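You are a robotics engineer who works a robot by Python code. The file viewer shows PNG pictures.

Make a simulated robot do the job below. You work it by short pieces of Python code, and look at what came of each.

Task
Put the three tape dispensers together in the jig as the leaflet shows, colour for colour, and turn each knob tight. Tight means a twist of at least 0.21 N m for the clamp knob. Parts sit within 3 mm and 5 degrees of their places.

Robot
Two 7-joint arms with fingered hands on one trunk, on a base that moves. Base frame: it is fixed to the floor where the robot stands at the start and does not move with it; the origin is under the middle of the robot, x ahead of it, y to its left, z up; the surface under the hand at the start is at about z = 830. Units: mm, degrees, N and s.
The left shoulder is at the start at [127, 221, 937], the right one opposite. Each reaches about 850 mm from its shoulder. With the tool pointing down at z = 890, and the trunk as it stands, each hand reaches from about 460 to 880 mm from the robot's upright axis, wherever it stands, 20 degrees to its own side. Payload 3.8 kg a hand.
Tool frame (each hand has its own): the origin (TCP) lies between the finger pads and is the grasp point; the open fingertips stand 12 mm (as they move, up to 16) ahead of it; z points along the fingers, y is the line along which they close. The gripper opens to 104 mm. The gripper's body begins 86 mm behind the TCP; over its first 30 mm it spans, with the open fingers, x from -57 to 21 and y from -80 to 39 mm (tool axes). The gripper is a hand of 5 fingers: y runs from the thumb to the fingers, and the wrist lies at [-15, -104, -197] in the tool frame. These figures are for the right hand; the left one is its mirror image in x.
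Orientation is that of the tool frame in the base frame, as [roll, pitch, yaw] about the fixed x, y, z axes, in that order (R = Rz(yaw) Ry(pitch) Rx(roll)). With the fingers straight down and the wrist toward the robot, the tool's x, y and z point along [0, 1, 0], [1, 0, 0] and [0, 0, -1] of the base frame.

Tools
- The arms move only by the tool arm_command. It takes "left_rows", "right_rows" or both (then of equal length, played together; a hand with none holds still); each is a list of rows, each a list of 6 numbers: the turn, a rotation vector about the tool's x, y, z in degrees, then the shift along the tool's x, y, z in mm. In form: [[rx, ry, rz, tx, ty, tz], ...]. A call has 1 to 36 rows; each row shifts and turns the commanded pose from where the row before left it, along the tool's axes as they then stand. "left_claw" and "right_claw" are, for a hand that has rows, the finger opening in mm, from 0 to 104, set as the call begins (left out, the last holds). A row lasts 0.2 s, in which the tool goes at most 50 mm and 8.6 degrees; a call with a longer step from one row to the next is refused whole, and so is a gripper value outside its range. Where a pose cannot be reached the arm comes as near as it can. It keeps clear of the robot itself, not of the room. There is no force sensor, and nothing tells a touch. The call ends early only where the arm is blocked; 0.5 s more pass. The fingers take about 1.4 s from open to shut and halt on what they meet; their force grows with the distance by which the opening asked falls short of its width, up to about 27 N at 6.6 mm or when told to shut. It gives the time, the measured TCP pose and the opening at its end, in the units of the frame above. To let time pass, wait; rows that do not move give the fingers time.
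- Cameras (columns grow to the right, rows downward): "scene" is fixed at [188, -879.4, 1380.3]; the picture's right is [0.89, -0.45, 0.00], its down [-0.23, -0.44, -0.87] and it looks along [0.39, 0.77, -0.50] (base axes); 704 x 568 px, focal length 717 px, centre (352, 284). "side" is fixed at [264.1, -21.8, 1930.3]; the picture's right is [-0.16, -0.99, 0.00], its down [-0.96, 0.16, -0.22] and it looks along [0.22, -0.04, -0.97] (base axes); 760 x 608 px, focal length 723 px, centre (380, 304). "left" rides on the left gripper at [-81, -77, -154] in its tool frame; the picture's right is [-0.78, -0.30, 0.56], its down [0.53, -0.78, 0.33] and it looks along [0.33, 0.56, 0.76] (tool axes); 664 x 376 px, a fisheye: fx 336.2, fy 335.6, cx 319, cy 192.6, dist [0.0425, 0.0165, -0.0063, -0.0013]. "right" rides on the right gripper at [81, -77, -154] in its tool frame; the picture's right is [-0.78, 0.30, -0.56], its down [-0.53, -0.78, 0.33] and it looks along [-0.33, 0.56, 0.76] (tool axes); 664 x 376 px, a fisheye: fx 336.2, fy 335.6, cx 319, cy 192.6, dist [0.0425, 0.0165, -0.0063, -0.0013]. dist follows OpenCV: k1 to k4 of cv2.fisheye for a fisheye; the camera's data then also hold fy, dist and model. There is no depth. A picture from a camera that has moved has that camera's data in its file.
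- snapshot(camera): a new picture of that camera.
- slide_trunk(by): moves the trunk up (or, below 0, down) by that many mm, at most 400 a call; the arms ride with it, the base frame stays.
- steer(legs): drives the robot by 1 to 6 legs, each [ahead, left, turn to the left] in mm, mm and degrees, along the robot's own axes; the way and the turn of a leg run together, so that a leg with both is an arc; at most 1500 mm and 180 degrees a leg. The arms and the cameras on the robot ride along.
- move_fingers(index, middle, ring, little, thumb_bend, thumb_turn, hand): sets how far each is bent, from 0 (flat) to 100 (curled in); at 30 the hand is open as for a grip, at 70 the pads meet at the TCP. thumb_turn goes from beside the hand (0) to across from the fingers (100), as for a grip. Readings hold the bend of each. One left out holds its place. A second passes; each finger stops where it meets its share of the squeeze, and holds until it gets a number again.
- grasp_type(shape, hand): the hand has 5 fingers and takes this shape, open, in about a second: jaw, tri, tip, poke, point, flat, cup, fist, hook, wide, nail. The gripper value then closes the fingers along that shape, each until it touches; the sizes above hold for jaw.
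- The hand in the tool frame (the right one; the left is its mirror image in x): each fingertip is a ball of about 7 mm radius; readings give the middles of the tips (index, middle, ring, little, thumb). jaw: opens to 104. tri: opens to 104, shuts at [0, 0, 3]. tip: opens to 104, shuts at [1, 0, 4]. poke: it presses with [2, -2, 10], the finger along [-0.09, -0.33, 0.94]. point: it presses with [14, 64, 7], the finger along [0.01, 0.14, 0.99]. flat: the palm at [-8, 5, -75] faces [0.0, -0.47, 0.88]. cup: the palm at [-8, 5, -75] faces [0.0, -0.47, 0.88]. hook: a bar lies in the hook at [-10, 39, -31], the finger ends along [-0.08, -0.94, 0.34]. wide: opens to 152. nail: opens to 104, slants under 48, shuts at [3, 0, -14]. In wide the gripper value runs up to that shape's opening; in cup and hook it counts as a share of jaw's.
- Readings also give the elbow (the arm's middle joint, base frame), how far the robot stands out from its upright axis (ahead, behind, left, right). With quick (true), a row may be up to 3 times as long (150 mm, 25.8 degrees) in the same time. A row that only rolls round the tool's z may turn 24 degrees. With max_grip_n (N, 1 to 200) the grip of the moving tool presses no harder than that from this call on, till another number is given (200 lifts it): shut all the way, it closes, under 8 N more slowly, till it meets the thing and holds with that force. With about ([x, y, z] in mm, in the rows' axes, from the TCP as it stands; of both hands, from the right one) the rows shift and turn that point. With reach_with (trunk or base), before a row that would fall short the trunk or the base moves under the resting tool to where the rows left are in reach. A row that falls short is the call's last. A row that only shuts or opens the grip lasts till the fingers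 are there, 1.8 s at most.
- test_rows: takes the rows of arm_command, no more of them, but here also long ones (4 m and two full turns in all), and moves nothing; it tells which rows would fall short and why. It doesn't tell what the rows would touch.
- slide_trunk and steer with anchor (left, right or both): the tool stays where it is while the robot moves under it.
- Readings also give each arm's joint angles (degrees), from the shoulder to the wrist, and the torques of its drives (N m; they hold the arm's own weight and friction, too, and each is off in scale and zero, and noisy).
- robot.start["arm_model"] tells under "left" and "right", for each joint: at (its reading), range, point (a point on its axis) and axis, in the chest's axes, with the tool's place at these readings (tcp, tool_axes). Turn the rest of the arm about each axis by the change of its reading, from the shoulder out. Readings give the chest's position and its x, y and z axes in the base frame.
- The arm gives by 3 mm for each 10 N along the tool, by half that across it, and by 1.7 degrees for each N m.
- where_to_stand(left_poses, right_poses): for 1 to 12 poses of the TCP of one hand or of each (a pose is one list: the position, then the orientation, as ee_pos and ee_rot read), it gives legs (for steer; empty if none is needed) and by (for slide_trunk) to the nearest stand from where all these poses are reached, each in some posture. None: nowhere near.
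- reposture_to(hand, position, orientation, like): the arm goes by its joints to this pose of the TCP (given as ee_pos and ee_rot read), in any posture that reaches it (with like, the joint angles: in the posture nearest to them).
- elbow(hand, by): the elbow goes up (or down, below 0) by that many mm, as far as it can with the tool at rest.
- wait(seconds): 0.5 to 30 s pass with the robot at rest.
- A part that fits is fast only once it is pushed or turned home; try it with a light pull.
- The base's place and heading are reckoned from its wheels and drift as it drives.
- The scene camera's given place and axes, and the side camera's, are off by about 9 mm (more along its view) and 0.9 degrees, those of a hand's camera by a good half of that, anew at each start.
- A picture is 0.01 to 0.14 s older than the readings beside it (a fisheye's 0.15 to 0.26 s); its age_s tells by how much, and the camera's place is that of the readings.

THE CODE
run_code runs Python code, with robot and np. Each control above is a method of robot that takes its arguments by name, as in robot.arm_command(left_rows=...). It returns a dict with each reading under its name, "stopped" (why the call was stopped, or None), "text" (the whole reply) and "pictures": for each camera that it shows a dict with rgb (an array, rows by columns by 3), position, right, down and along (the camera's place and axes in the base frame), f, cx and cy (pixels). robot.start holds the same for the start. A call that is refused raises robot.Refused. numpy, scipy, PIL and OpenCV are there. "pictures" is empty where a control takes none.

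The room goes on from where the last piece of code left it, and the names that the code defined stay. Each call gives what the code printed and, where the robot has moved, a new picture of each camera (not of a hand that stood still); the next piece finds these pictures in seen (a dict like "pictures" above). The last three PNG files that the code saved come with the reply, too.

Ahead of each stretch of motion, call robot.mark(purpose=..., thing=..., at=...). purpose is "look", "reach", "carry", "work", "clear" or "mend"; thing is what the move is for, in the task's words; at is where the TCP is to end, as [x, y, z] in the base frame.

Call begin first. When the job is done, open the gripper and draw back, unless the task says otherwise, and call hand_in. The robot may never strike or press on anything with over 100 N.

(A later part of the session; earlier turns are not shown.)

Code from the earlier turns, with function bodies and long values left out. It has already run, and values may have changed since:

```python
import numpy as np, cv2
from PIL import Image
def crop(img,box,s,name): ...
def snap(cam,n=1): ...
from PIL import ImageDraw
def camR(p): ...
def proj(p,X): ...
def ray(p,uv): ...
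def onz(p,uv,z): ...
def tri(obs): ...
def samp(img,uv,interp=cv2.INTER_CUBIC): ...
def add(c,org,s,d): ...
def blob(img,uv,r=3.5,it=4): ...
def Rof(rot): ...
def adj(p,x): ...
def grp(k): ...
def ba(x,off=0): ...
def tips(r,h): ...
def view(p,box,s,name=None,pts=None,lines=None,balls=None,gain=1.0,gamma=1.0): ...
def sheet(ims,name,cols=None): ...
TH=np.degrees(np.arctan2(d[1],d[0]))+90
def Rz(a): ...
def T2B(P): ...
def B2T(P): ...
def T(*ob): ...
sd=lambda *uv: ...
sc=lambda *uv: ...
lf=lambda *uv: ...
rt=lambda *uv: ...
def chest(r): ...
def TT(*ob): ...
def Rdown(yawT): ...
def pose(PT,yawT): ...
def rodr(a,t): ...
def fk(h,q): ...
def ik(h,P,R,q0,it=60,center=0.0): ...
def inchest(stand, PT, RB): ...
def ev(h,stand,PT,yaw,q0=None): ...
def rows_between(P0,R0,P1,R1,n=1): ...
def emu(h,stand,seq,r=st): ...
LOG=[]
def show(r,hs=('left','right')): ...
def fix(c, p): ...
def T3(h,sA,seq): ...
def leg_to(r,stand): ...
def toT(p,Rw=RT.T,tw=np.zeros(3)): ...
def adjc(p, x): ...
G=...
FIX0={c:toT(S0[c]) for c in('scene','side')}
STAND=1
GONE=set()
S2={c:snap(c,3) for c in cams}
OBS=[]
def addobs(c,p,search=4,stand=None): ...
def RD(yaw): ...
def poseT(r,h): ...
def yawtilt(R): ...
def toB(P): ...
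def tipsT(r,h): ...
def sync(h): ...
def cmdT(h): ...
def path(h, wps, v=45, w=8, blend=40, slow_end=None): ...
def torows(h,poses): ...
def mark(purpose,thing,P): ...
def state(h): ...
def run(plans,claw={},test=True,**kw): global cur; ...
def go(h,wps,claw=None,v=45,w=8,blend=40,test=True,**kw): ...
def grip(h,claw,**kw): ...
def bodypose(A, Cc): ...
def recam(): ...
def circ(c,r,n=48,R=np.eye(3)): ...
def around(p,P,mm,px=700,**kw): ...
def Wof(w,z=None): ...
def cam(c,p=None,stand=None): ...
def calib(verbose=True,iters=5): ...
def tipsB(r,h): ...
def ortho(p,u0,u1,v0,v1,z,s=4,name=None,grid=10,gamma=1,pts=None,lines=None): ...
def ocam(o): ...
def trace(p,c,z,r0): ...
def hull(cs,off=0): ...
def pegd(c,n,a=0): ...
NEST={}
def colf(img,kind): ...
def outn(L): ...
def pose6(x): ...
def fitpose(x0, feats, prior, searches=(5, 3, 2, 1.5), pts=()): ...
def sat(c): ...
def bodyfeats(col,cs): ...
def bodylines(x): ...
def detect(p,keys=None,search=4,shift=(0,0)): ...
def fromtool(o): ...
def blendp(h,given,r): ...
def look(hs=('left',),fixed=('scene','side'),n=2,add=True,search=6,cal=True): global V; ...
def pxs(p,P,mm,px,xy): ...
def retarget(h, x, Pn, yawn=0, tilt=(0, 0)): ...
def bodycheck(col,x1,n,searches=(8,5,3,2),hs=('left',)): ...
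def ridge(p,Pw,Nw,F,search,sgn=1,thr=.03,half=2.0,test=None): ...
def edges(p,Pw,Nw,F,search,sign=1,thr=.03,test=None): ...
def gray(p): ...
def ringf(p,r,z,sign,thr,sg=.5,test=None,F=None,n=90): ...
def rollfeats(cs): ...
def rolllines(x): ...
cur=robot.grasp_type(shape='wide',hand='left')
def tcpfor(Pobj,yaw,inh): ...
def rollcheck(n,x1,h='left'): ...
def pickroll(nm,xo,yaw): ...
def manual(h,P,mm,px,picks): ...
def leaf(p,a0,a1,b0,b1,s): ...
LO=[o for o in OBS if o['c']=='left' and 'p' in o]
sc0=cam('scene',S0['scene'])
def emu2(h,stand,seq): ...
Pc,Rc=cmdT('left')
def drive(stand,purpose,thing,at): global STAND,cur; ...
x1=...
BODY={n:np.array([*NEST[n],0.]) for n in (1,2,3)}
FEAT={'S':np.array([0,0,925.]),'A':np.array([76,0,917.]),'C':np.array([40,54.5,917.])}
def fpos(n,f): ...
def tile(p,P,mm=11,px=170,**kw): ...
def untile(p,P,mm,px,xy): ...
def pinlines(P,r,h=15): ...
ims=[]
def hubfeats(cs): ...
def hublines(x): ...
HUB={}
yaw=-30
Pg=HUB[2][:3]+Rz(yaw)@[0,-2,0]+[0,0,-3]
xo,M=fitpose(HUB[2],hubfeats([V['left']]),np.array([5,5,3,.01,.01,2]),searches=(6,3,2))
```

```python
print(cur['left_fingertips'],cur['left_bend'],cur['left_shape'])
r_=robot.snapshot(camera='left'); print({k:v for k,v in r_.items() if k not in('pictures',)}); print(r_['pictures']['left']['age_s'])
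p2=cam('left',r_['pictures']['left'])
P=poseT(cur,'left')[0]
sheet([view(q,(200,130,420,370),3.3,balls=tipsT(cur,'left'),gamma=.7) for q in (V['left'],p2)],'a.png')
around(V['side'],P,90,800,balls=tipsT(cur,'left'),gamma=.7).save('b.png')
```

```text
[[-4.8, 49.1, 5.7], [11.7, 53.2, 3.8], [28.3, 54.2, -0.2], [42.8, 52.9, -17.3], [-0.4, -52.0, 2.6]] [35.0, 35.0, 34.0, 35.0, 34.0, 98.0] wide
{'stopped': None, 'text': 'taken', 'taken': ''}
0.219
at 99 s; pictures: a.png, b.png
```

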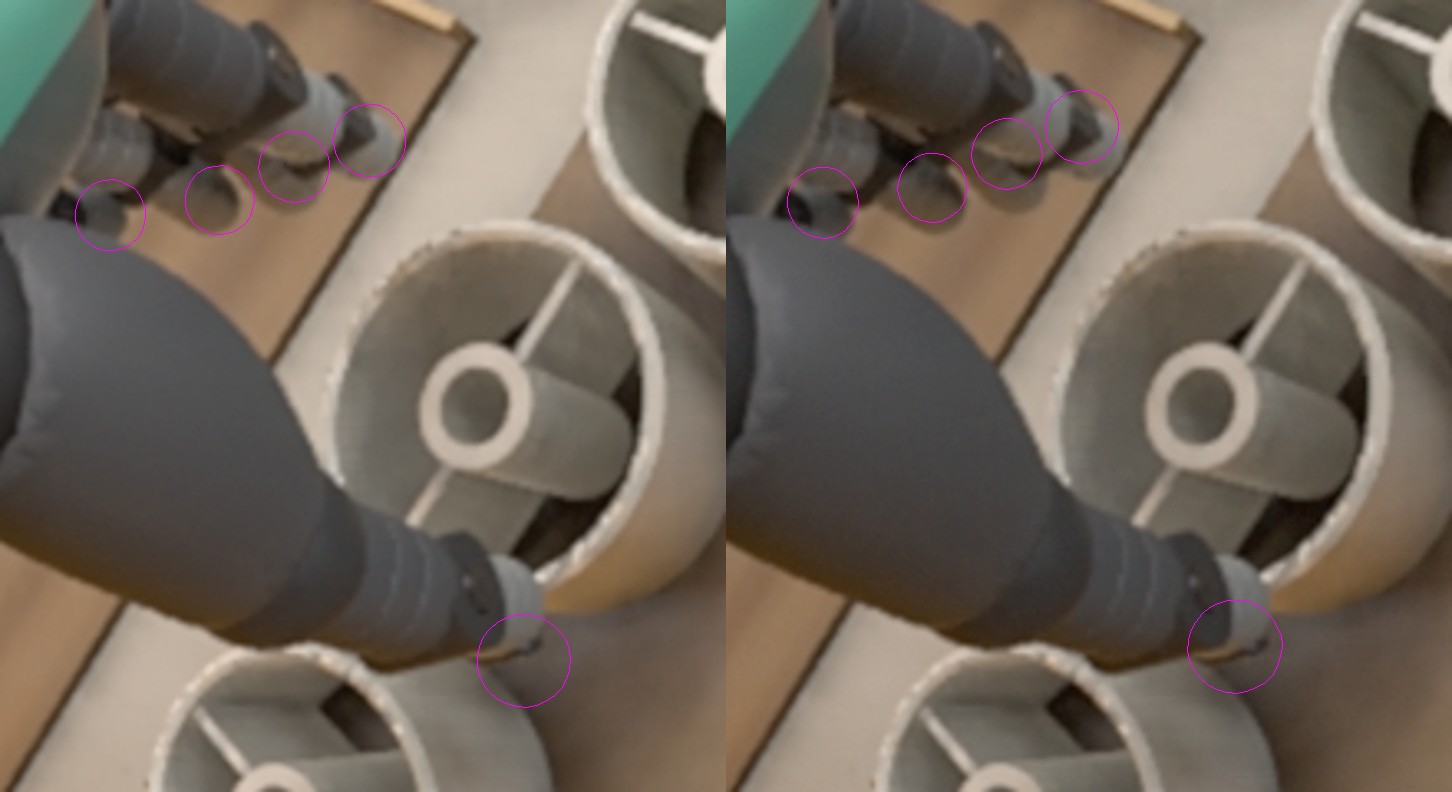

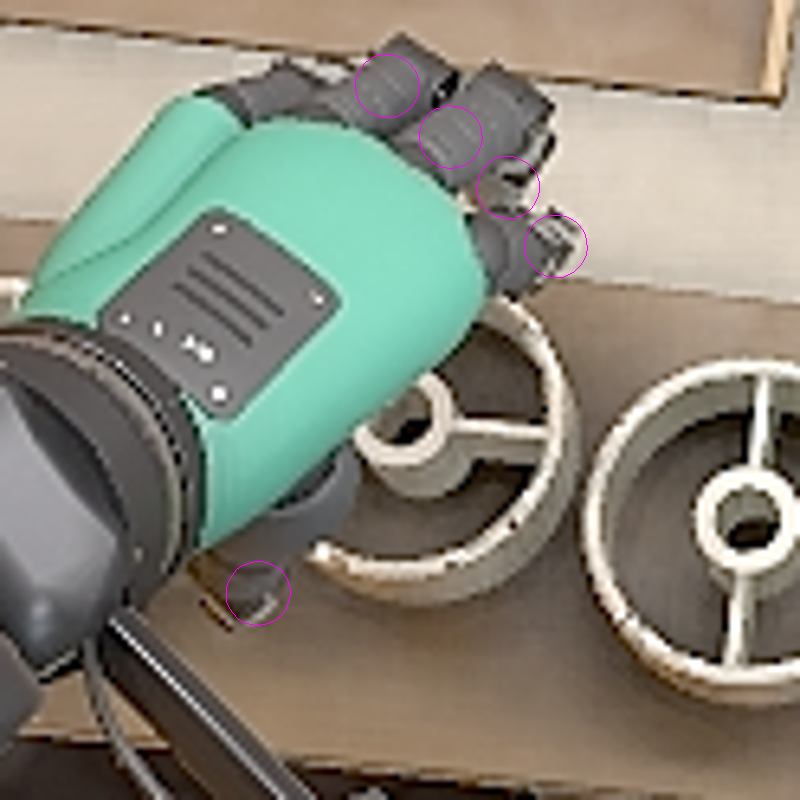

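```python
def go(h,wps,claw=None,v=45,w=8,blend=40,test=True,hold=1,**kw):
    p=path(h,wps,v,w,blend); return run({h:p+[p[-1]]*hold},{} if claw is None else {h:claw},test,**kw)
def hubfeats(cs):
    def feats(x):
        out=[]
        for p in cs:
            k=p['f']/np.linalg.norm(x[:3]-p['position']); F=p['rgb'].min(2).astype(np.float32)/255
            wt=lambda c:(c.min(1)>100)&(sat(c)<.3)
            out.append(ringf(p,35.5,0,(1,max(2,2.8*k)),.05,F=F,test=wt))
            out.append(ringf(p,9.6,0,(1,max(2.5,3.6*k)),.05,F=F,test=wt,n=30))
            s=np.r_[np.arange(-30,-14,1.5),np.arange(15,31,1.5)]; L=np.stack([0*s,s,0*s-SPZ],1)
            out.append((p,L,np.tile([1.,0,0],(len(L),1)),F,(1,max(2,2.8*k)),.05,wt,.5))
        return out
    return feats
for SPZ in (2,3,4,5,6):
    x,M=fitpose(HUB[2],hubfeats([V['left']]),np.array([5,5,3,.01,.01,2]),searches=(6,3,2))
SPZ=4
def hublines(x):
    P,R=pose6(x); return [L@R.T+P for L in (circ([0,0,0],37),circ([0,0,0],7.25),circ([0,0,-48],37),np.array([[0,-33,-SPZ],[0,-13,-SPZ]]),np.array([[0,33,-SPZ],[0,13,-SPZ]]))]
Pg=HUB[2][:3]+Rz(yaw)@[0,-2,0]+[0,0,-2.5]+[.6,.6,0]
mark('reach','hub',Pg)
go('left',[(Pg,yaw)],v=20,hold=0)
grip('left',65)
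look(add=False,cal=False)
xo,M=fitpose(HUB[2],hubfeats([V['left']]),np.array([5,5,3,3,3,5]),searches=(6,3,2))
P,R=poseT(cur,'left'); print('in hand',R.T@(xo[:3]-P))
sheet([around(V['left'],xo[:3],65,700,lines=hublines(xo),balls=tipsT(cur,'left')),around(V['scene'],xo[:3]+[0,0,10],70,700,lines=hublines(xo))],'a.png')
```

```text
fit [420.54 193.03 888.96  -0.     0.    -2.51] sd [0.23 0.08 0.43 0.01 0.01 0.47] n [58, 30, 11] med 0.6
fit [420.8  193.12 888.29  -0.     0.    -0.38] sd [0.23 0.08 0.44 0.01 0.01 0.32] n [58, 30, 18] med 0.53
fit [420.49 193.04 889.33  -0.     0.    -0.07] sd [0.27 0.08 0.51 0.01 0.01 0.25] n [58, 30, 18] med 0.55
fit [420.48 192.98 889.29  -0.    -0.     1.29] sd [0.23 0.08 0.43 0.01 0.01 0.37] n [58, 30, 18] med 0.6
fit [420.63 193.   888.93  -0.     0.     3.07] sd [0.23 0.09 0.44 0.01 0.01 0.41] n [59, 30, 11] med 0.71
3 rows left P [420.1 191.2 884.9] yaw/tilt [-30.18  -0.04   0.14] meas-cmd [ 0.16 -1.13 -1.59] [ 0.14  0.04 -0.18] gap 94.2 elb [  96.  483. 1065.] q [ 95.  85. -79. 135.  79. -58.  21.] t 99.7
1 rows left P [419.4 192.4 885.5] yaw/tilt [-30.18   0.01   0.22] meas-cmd [-0.48  0.04 -0.99] [ 0.22 -0.01 -0.18] gap 68.1 elb [  92.  483. 1069.] q [ 95.  86. -79. 136.  79. -58.  21.] t 101.8
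tips [[-5.6, 42.9, 4.6], [11.2, 42.1, 4.2], [28.4, 37.5, 0.0], [41.4, 40.9, -11.8], [0.0, -40.1, 2.8]] bend [42.0, 43.0, 47.0, 47.0, 46.0, 99.0]
fit [422.63 192.95 886.48  -0.61  -0.23   1.  ] sd [0.55 0.09 0.8  0.57 0.62 0.51] n [45, 21, 17] med 0.6
in hand [ 2.1   2.49 -0.96]
at 102 s; pictures: scene, left, side, a.png
```

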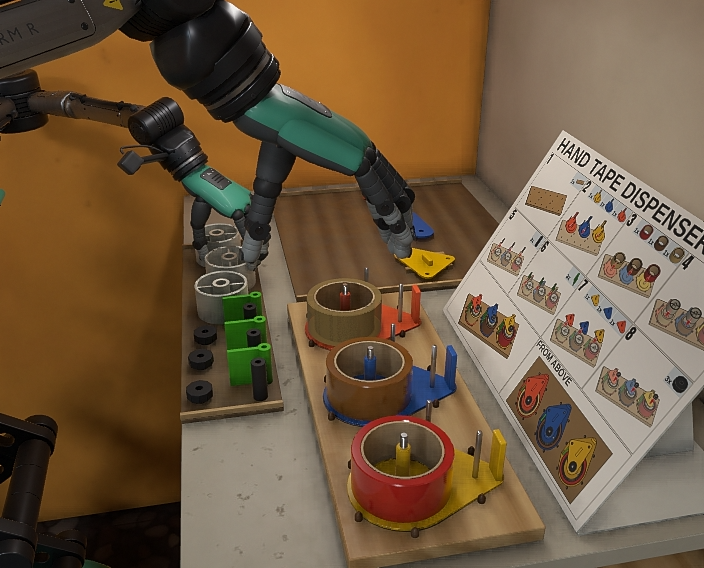

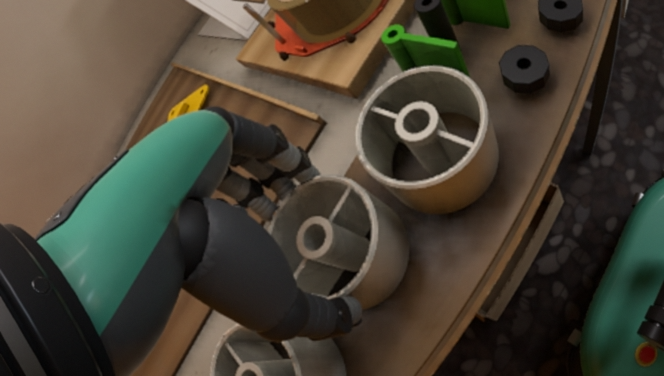

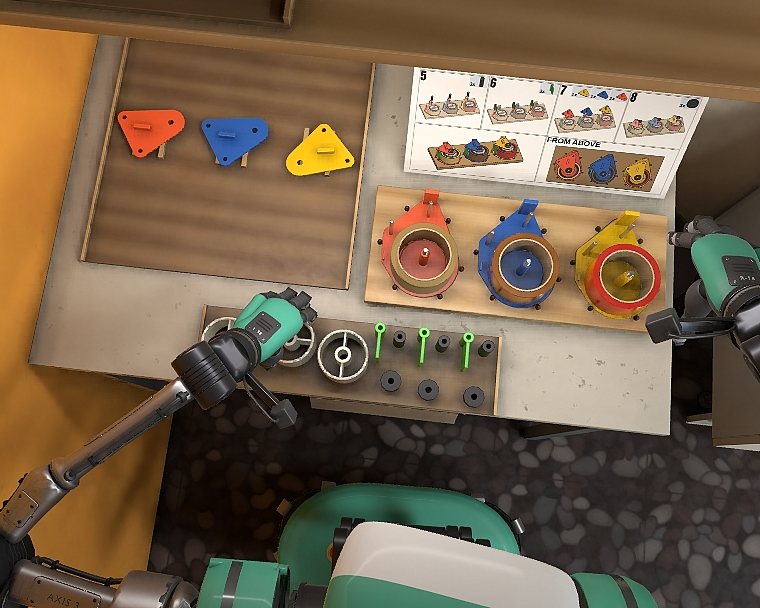

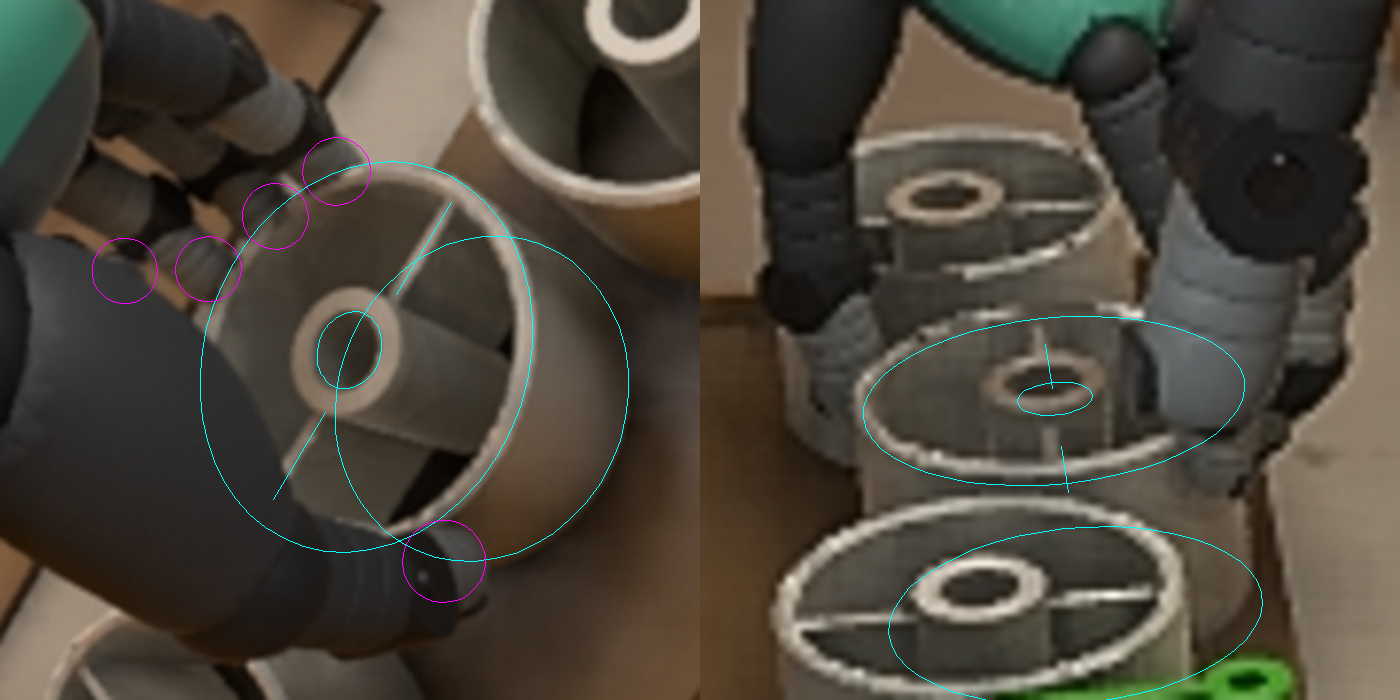

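```python
GONE|={'H2'}
Pc,Rc=cmdT('left'); inh=Rc.T@(HUB[2][:3]-Pc); print(inh)
Ph=tcpfor([*BODY[2][:2],978],-30,inh)
mark('carry','hub',Ph-[0,0,56])
go('left',[(Pc+[0,0,70],-30),([480,60,992],-30),(Ph+[0,0,16],-30),(Ph,-30)],blend=[25,80,8],v=[35,45,45,15])
def hubcheck(n,x1,h='left',hs=None,searches=(6,3,2)):
    look(hs or (h,))
    cs=[V[c] for c in (hs or (h,))]+[V['scene'],V['side']]
    x,M=fitpose(x1,hubfeats(cs),np.array([5,5,5,3,3,5]),searches=searches)
    pg=[G['X'][f'p{n}{k}'] for k in 'abcdef']; S=fpos(n,'S'); L=hublines(x)+[circ(S,4),circ(S-[0,0,14],6.2)]
    sheet([around(V[h],x[:3]-[0,0,25],80,800,lines=L,pts=pg),around(V['scene'],x[:3]-[0,0,25],75,800,lines=L,pts=pg)],'a.png')
    b=pose6(x)[0]+pose6(x)[1]@[0,0,-48]; print('bottom centre',b,'off',b[:2]-BODY[n][:2]); return x
xo=hubcheck(2,[*BODY[2][:2],978,0,0,0],hs=('left','right'))
```

```text
[ 1.18 -0.22 -2.5 ]
14 rows left P [ 563.1 -143.1  976.1] yaw/tilt [-30.18   0.17  -0.1 ] meas-cmd [-1.48 -0.19  0.62] [-0.1  -0.17 -0.18] gap 67.9 elb [ 340.  219. 1109.] q [112.   9. -83.  80.  72. -71.  42.] t 105.1
obs left 7 median px err [ 0.63 -1.69]
obs right 9 median px err [1.   2.01]
rms 0.94 E [-1.43  5.73  4.93 -0.64  0.18 -0.31] [ 0.11 -2.11  0.16  0.37  0.23 -0.12] z 5.23 W [ 1.03 -2.15  0.04] sd 1.126423424316064 [0.94 1.38 0.13] last n [ 0.07 -0.03  0.14  0.14 -0.11  0.21]
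fit [ 566.41 -141.02  978.82   -0.7     2.02    0.9 ] sd [0.1  0.08 0.13 0.24 0.27 0.32] n [54, 27, 19, 57, 30, 11, 75, 28, 19, 36, 4] med 0.89
bottom centre [ 564.72 -141.63  930.85] off [-0.24  0.19]
at 105 s; pictures: scene, left, side, a.png
```

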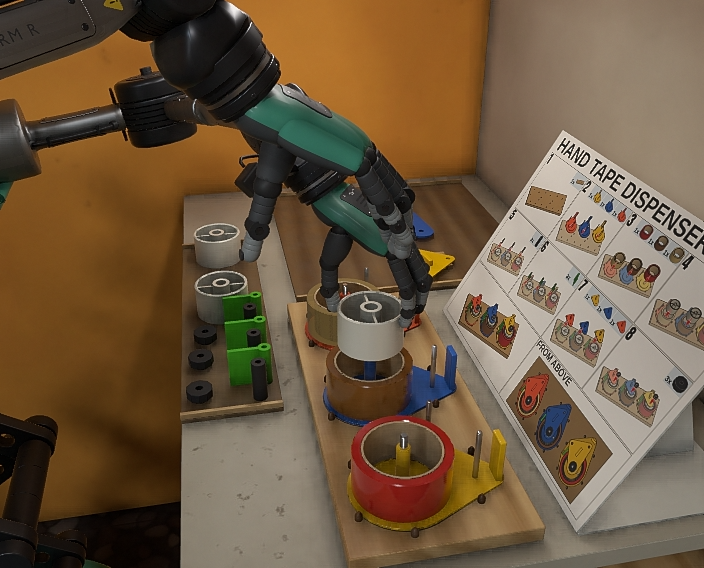

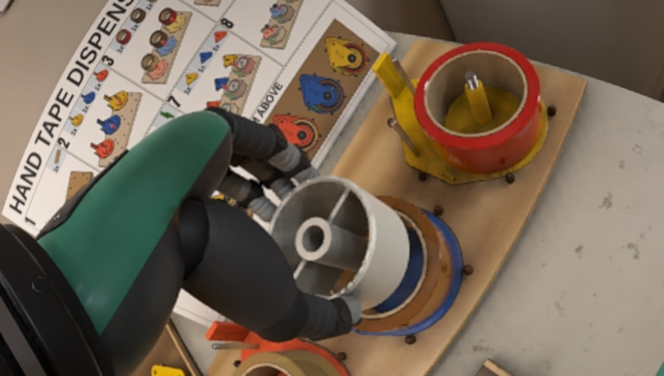

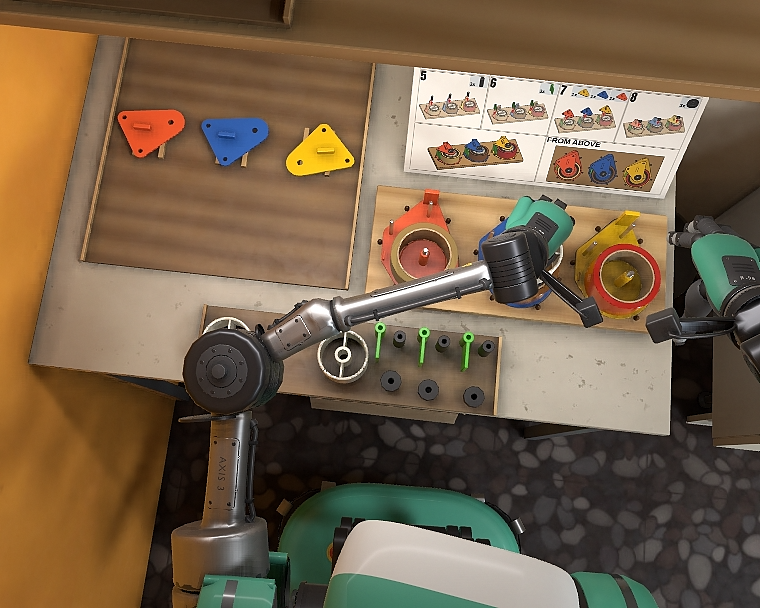

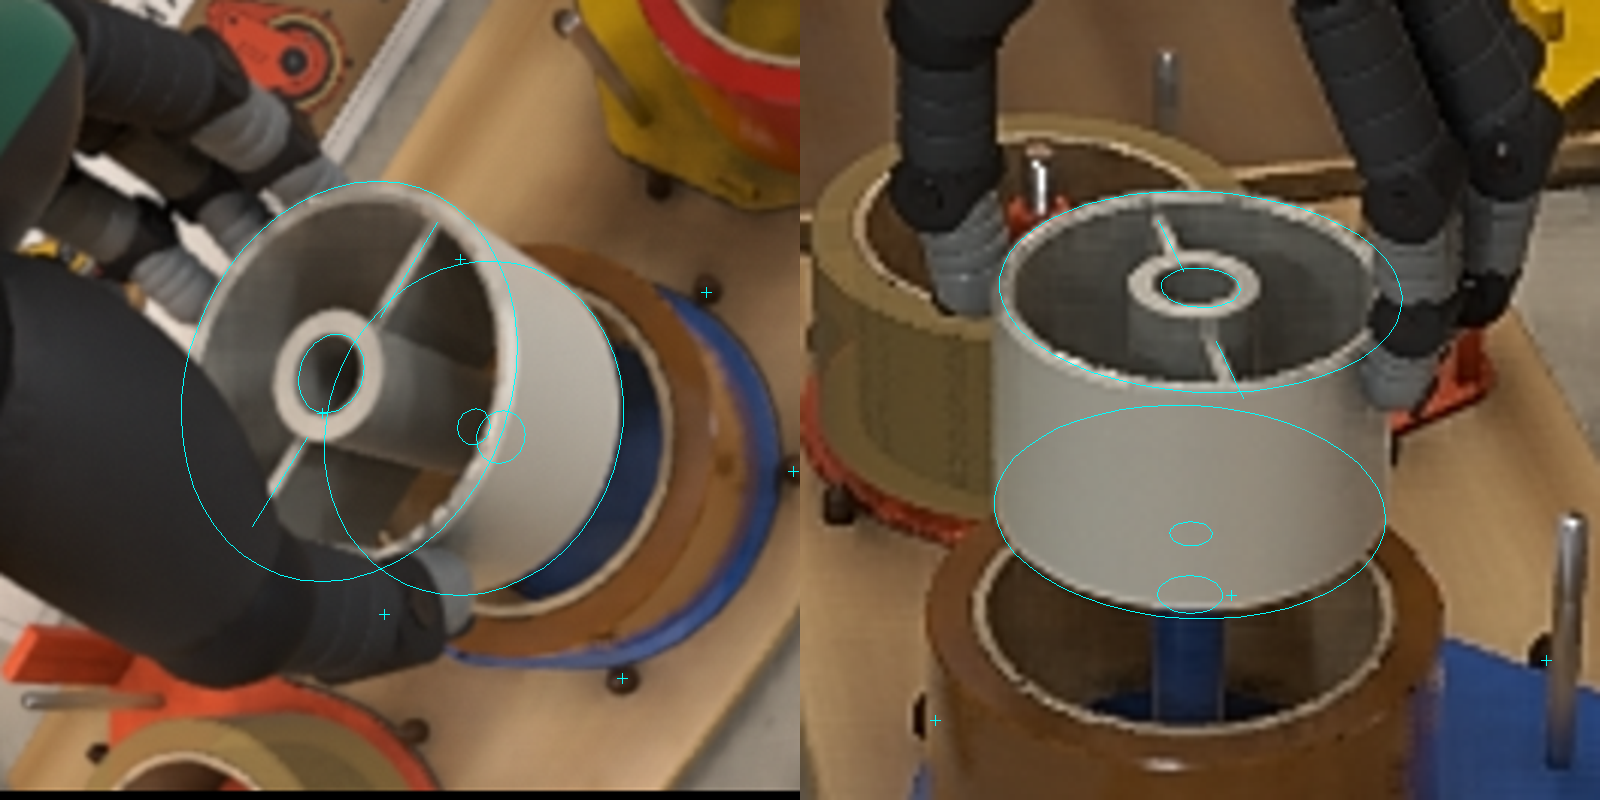

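```python
import matplotlib; matplotlib.use('Agg'); import matplotlib.pyplot as plt
fig,ax=plt.subplots(2,2,figsize=(16,11))
for a,c in zip(ax.ravel(),('left','right','scene','side')):
    for o in OBS:
        if o['c']!=c: continue
        q=ocam(o) if 'p' in o else cam(c); ks=list(o['ob']); uv=np.array([o['ob'][k] for k in ks]); e=uv-proj(q,np.array([G['X'][k] for k in ks]))
        a.quiver(uv[:,0],uv[:,1],e[:,0],e[:,1],angles='xy',scale_units='xy',scale=1/20,width=.002,color=['r' if k[0]=='p' else 'b' for k in ks])
    a.invert_yaxis(); a.set_title(c); a.set_aspect('equal')
plt.tight_layout(); plt.savefig('a.png',dpi=90); plt.close()
```

```text
Traceback (most recent call last):
  File "code65", line 2, in <module>
    import matplotlib; matplotlib.use('Agg'); import matplotlib.pyplot as plt
    ^^^^^^^^^^^^^^^^^
ModuleNotFoundError: No module named 'matplotlib'
at 105 s; pictures: none, as the robot has not moved
```

```python
def resplot():
    ims=[]
    for c in ('left','right','scene','side'):
        im=Image.new('RGB',(780,620 if c in FIX0 else 460),'white'); d=ImageDraw.Draw(im); s=1.15 if c not in FIX0 else 1
        for o in OBS:
            if o['c']!=c: continue
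            q=ocam(o) if 'p' in o else cam(c); ks=list(o['ob']); uv=np.array([o['ob'][k] for k in ks]); e=uv-proj(q,np.array([G['X'][k] for k in ks]))
            for k,u,x in zip(ks,uv*s,e): d.ellipse([u[0]-1.5,u[1]-1.5,u[0]+1.5,u[1]+1.5],fill='black'); d.line([tuple(u),tuple(u+20*x)],fill='red' if k[0]=='p' else 'blue')
        ims.append(im)
    sheet(ims,'a.png',2)
resplot()
o=OBS[-2]; q=ocam(o); ims=[]
for k in o['ob']:
    P=onz(q,o['ob'][k],G['X'][k][2]); ims.append(tile(q,P,10,200,lines=[circ(P,.3)],lines2=[circ(G['X'][k],.3)]))
o=OBS[-8]; q=ocam(o)
for k in o['ob']:
    P=onz(q,o['ob'][k],G['X'][k][2]); ims.append(tile(q,P,10,200,lines=[circ(P,.3)],lines2=[circ(G['X'][k],.3)]))
sheet(ims,'b.png',7)
```

```text
at 105 s; pictures: a.png, b.png
```

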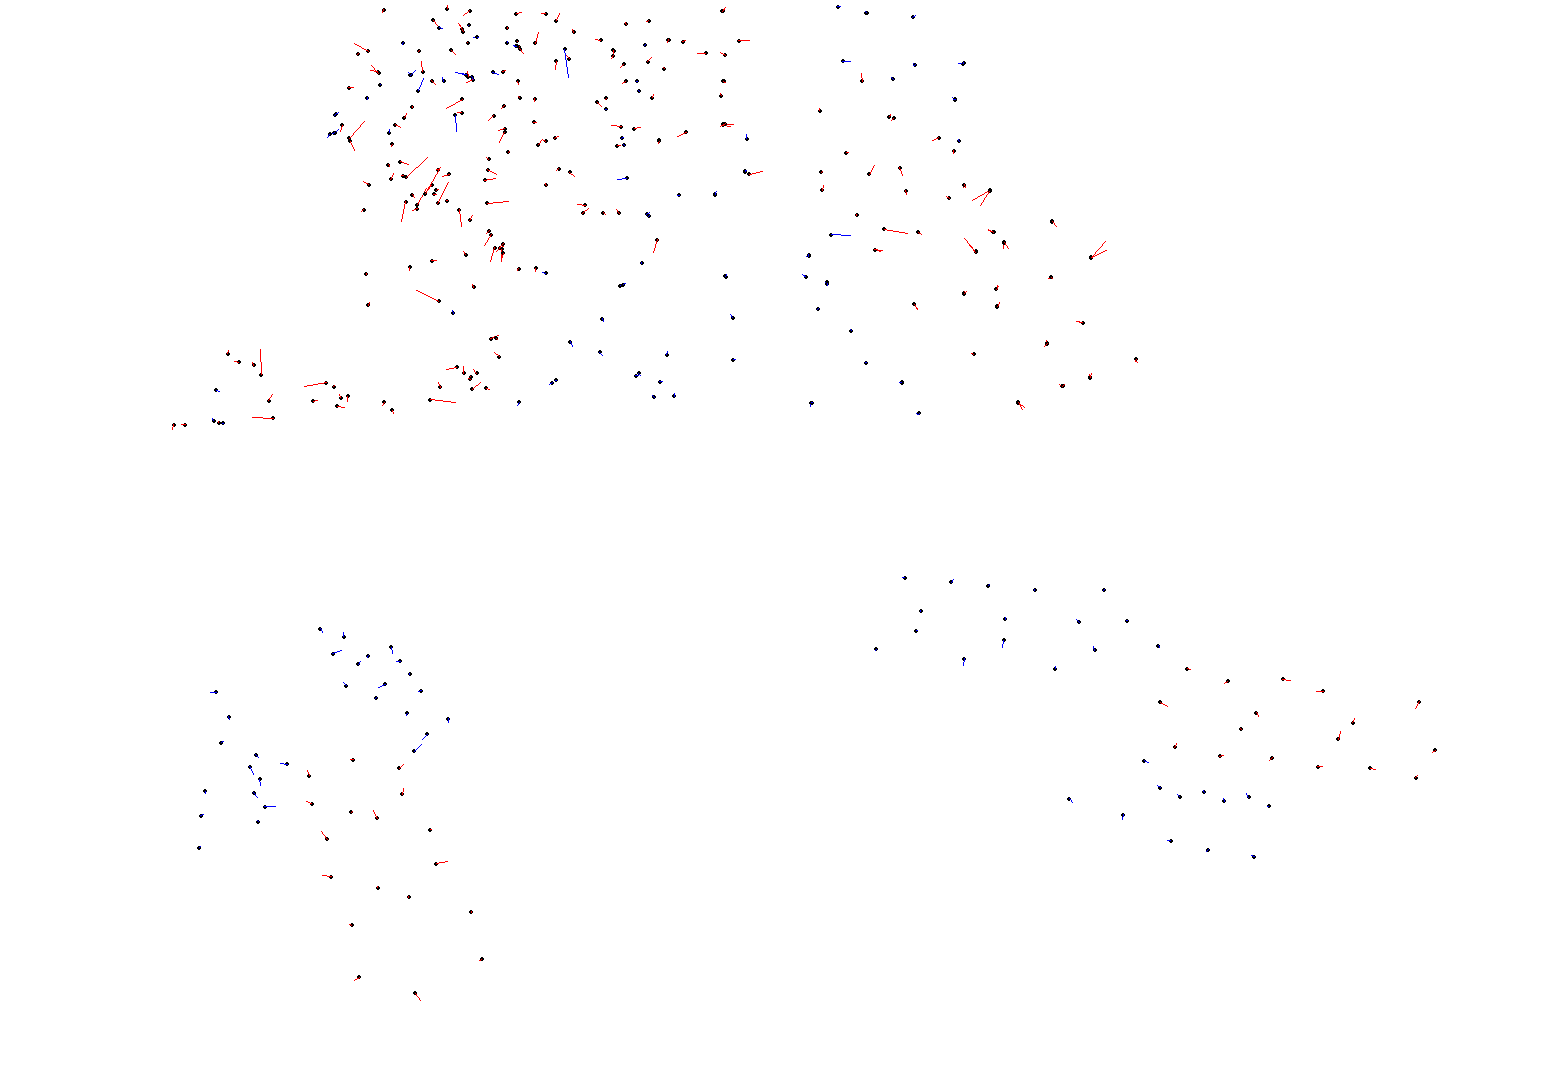

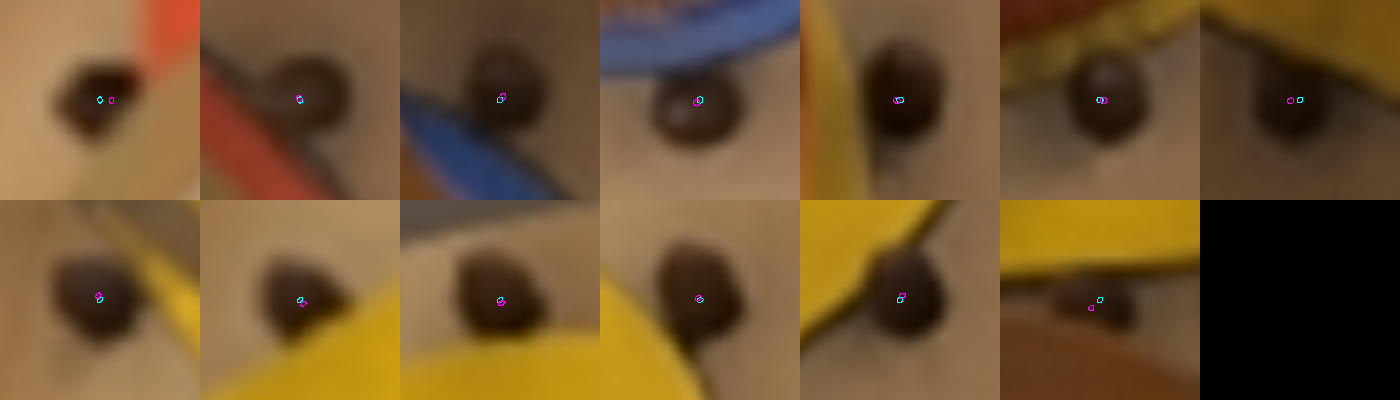

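```python
HH=47.5
_hubfeats=hubfeats
def hubfeats(cs,bottom=True):
    f0=_hubfeats(cs)
    def feats(x):
        out=f0(x); P,R=pose6(x)
        if not bottom: return out
        for p in cs:
            L=circ([0,0,-HH],37,90)[:-1]; N=(L-[0,0,-HH])/37; cv_=(p['position']-P)@R; d=cv_-L; fac=(d*N).sum(1)/np.linalg.norm(d[:,:2],axis=1)>.15
            if np.hypot(*cv_[:2])/abs(cv_[2])<.4: continue
            out.append((p,L[fac],N[fac],p['rgb'].min(2).astype(np.float32)/255,1,.06,lambda i,o:(i.min(1)>70)&(sat(i)<.35),.5))
        return out
    return feats
for HH in (46,47,48):
  for cs in (['scene','right','side'],['left'],['left','scene']):
    x,M=fitpose(xo,hubfeats([V[c] for c in cs]),np.array([5,5,5,3,3,5]),searches=(4,3,2)); print(HH,cs,'bottom',pose6(x)[0]+pose6(x)[1]@[0,0,-HH]-[*BODY[2][:2],0])
```

```text
fit [ 565.93 -141.39  979.16   -1.12    1.3     0.01] sd [0.11 0.11 0.13 0.2  0.28 0.43] n [78, 30, 20, 59, 30, 11, 38, 5, 39, 21] med 0.73
46 ['scene', 'right', 'side'] bottom [ -0.08  -0.47 933.18]
fit [ 566.69 -140.86  978.32   -1.13    2.2     1.23] sd [0.17 0.1  0.26 0.26 0.17 0.42] n [55, 27, 18, 29] med 0.57
46 ['left'] bottom [ -0.02   0.01 932.36]
fit [ 566.   -140.79  978.86   -1.2     1.44   -0.82] sd [0.08 0.07 0.1  0.16 0.15 0.42] n [52, 29, 17, 79, 30, 20, 30, 39] med 0.58
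46 ['left', 'scene'] bottom [ -0.13   0.08 932.89]
fit [ 565.97 -141.32  979.44   -1.13    1.03    0.33] sd [0.11 0.11 0.14 0.22 0.29 0.41] n [77, 30, 19, 57, 30, 11, 37, 5, 39, 21] med 0.81
47 ['scene', 'right', 'side'] bottom [  0.16  -0.43 932.46]
fit [ 567.07 -140.82  977.87   -1.02    1.94    1.1 ] sd [0.18 0.1  0.27 0.25 0.17 0.42] n [56, 27, 19, 30] med 0.61
47 ['left'] bottom [  0.53   0.13 930.91]
fit [ 565.99 -140.74  979.12   -1.27    0.95   -0.08] sd [0.09 0.08 0.11 0.17 0.17 0.44] n [49, 27, 19, 77, 30, 20, 31, 39] med 0.71
47 ['left', 'scene'] bottom [  0.25   0.03 932.14]
fit [ 566.04 -141.28  979.46   -1.02    0.56    0.41] sd [0.11 0.11 0.15 0.23 0.29 0.39] n [77, 30, 20, 57, 30, 11, 37, 5, 39, 21] med 0.93
48 ['scene', 'right', 'side'] bottom [  0.62  -0.32 931.47]
fit [ 567.4  -140.82  977.47   -0.78    1.66    1.13] sd [0.18 0.09 0.29 0.27 0.16 0.44] n [56, 28, 19, 30] med 0.7
48 ['left'] bottom [  1.05   0.32 929.49]
fit [ 566.04 -140.72  979.18   -1.2     0.45    0.36] sd [0.09 0.08 0.13 0.19 0.16 0.36] n [44, 27, 19, 77, 30, 19, 30, 39] med 1.0
48 ['left', 'scene'] bottom [  0.71   0.1  931.19]
at 105 s; pictures: none, as the robot has not moved
```

```python
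HH=46
xo=np.array([566.05,-141.05,979,-1.15,1.4,0])
tg=BODY[2][:2]
w1=retarget('left',xo,[*tg,968],0); w2=retarget('left',xo,[*tg,950],0)
mark('carry','hub',w2[0]-[0,0,26])
go('left',[w1,w2],v=[12,7],w=5,blend=1)
xo=hubcheck(2,[*tg,950,0,0,0],hs=('left',))
```

```text
6 rows left P [ 563.  -142.8  946.4] yaw/tilt [-30.21   1.24   1.13] meas-cmd [-1.13  0.22  0.07] [-0.01  0.17 -0.29] gap 66.3 elb [ 342.  220. 1104.] q [111.   9. -86.  82.  69. -69.  44.] t 106.8
obs left 6 median px err [-0.94 -0.71]
rms 0.95 E [-1.43  5.71  4.9  -0.65  0.19 -0.31] [ 0.21 -2.16  0.18  0.37  0.22 -0.12] z 5.19 W [ 0.92 -2.25  0.05] sd 1.1255148575827256 [0.9  1.32 0.13] last n [ 0.45  0.1   0.1  -0.09  0.04 -0.02]
fit [ 564.3  -142.4   949.38    0.17    0.51   -0.39] sd [0.09 0.08 0.12 0.22 0.25 0.36] n [57, 26, 18, 77, 30, 19, 27, 6, 1, 20] med 0.71
bottom centre [ 563.88 -142.26  901.38] off [-1.09 -0.44]
at 107 s; pictures: scene, left, side, a.png
```

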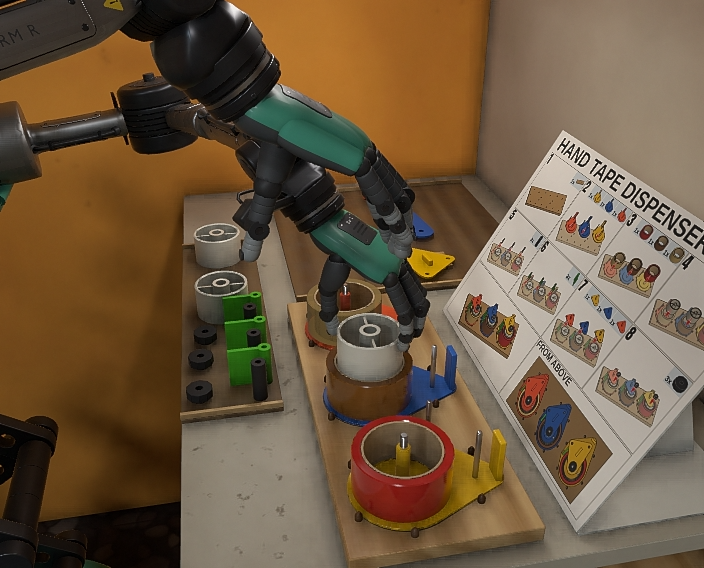

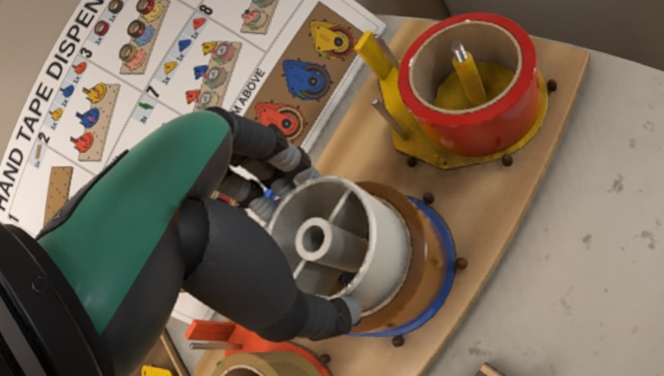

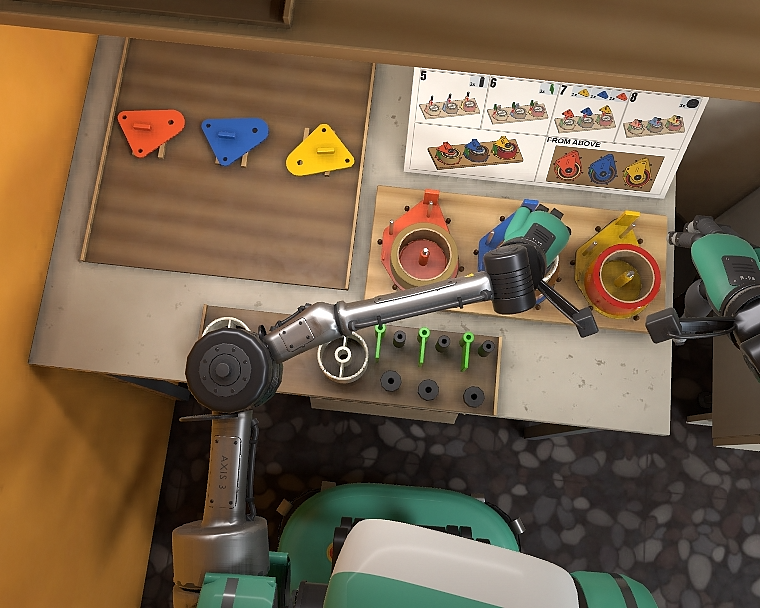

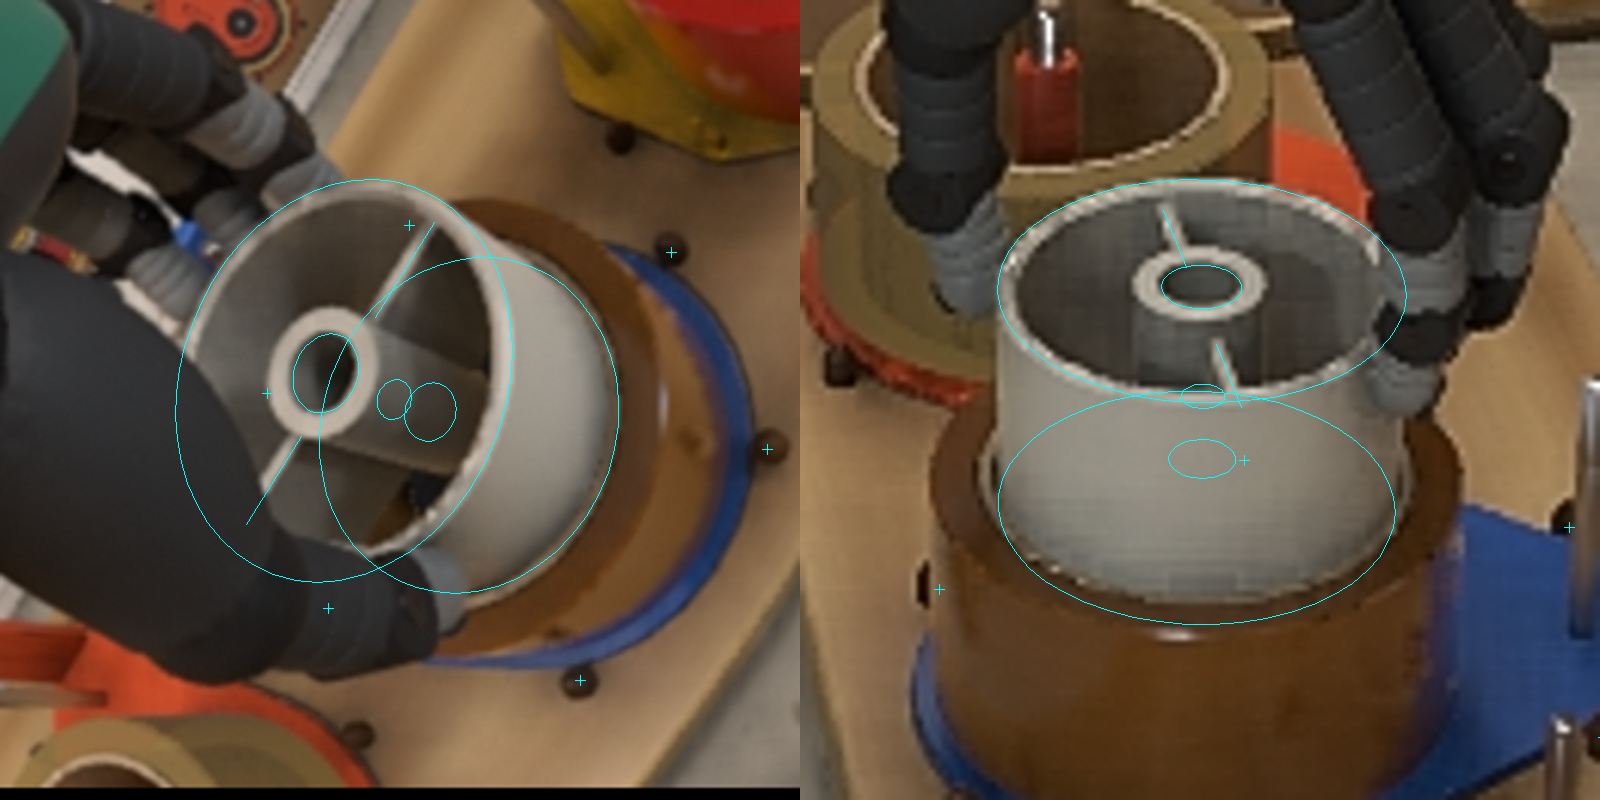

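```python
Pc,Rc=cmdT('left'); Pd=Pc+[.4,.3,-25]
mark('carry','hub',Pd)
go('left',[(Pd,Rc)],v=12,hold=0)
mark('clear','hub',Pd+[0,0,40])
run({'left':[(Pd,Rc)]*2},{'left':88})
yaw=0; Pg=HUB[1][:3]+Rz(yaw)@[0,-2,0]+[0,0,-2]
mark('reach','hub',Pg)
go('left',[(Pd+[0,0,50],Rc),(Pg+[25,-60,75],yaw),(Pg+[0,0,32],yaw)],claw=92,blend=[22,40])
look(('left','right'))
x1,M=fitpose([*BODY[2][:2],910,0,0,0],hubfeats([V['scene'],V['side'],V['right']],False),np.array([5,5,5,3,3,8]),searches=(5,3,2))
xo,M=fitpose(HUB[1],hubfeats([V['left']]),np.array([5,5,3,.01,.01,2]),searches=(6,3,2))
sheet([around(V['left'],xo[:3],75,530,lines=hublines(xo),balls=tipsT(cur,'left')),around(V['scene'],x1[:3],70,530,lines=hublines(x1)),around(V['side'],x1[:3],70,530,lines=hublines(x1))],'a.png')
```

```text
4 rows left P [ 563.8 -143.3  921.5] yaw/tilt [-30.     1.25   1.36] meas-cmd [-0.67 -0.57  0.17] [ 0.21  0.16 -0.09] gap 67.1 elb [ 342.  223. 1089.] q [109.   9. -87.  83.  67. -67.  45.] t 108.1
2 rows left P [ 563.8 -143.5  921.7] yaw/tilt [-30.3    1.38   1.17] meas-cmd [-0.61 -0.76  0.37] [ 0.02  0.03 -0.39] gap 88.1 elb [ 342.  223. 1089.] q [109.   9. -87.  83.  67. -67.  45.] t 109.4
14 rows left P [404.6 281.4 916.9] yaw/tilt [-0.28 -0.    0.  ] meas-cmd [-0.87 -0.8  -1.89] [ 0.    0.   -0.28] gap 91.9 elb [  30.  488. 1069.] q [104.  98. -80. 139.  74. -68.  43.] t 112.5
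obs left 3 median px err [2.85 1.68]
obs right 17 median px err [0.89 1.64]
rms 0.95 E [-1.32  5.61  4.88 -0.65  0.17 -0.33] [ 0.14 -2.55  0.32  0.37  0.21 -0.16] z 5.28 W [ 1.2  -2.04  0.06] sd 1.124055266414247 [0.85 1.18 0.11] last n [-0.6  -1.13  0.34  0.04 -0.08 -0.  ]
fit [ 565.18 -140.74  910.01   -0.18    0.95   -2.49] sd [0.07 0.09 0.14 0.23 0.28 0.32] n [90, 27, 21, 90, 30, 22, 90, 30, 22] med 0.49
fit [405.48 283.68 886.72   0.     0.    88.15] sd [0.16 0.11 0.33 0.01 0.01 0.36] n [77, 29, 16, 17] med 0.59
at 112 s; pictures: scene, left, side, a.png
```

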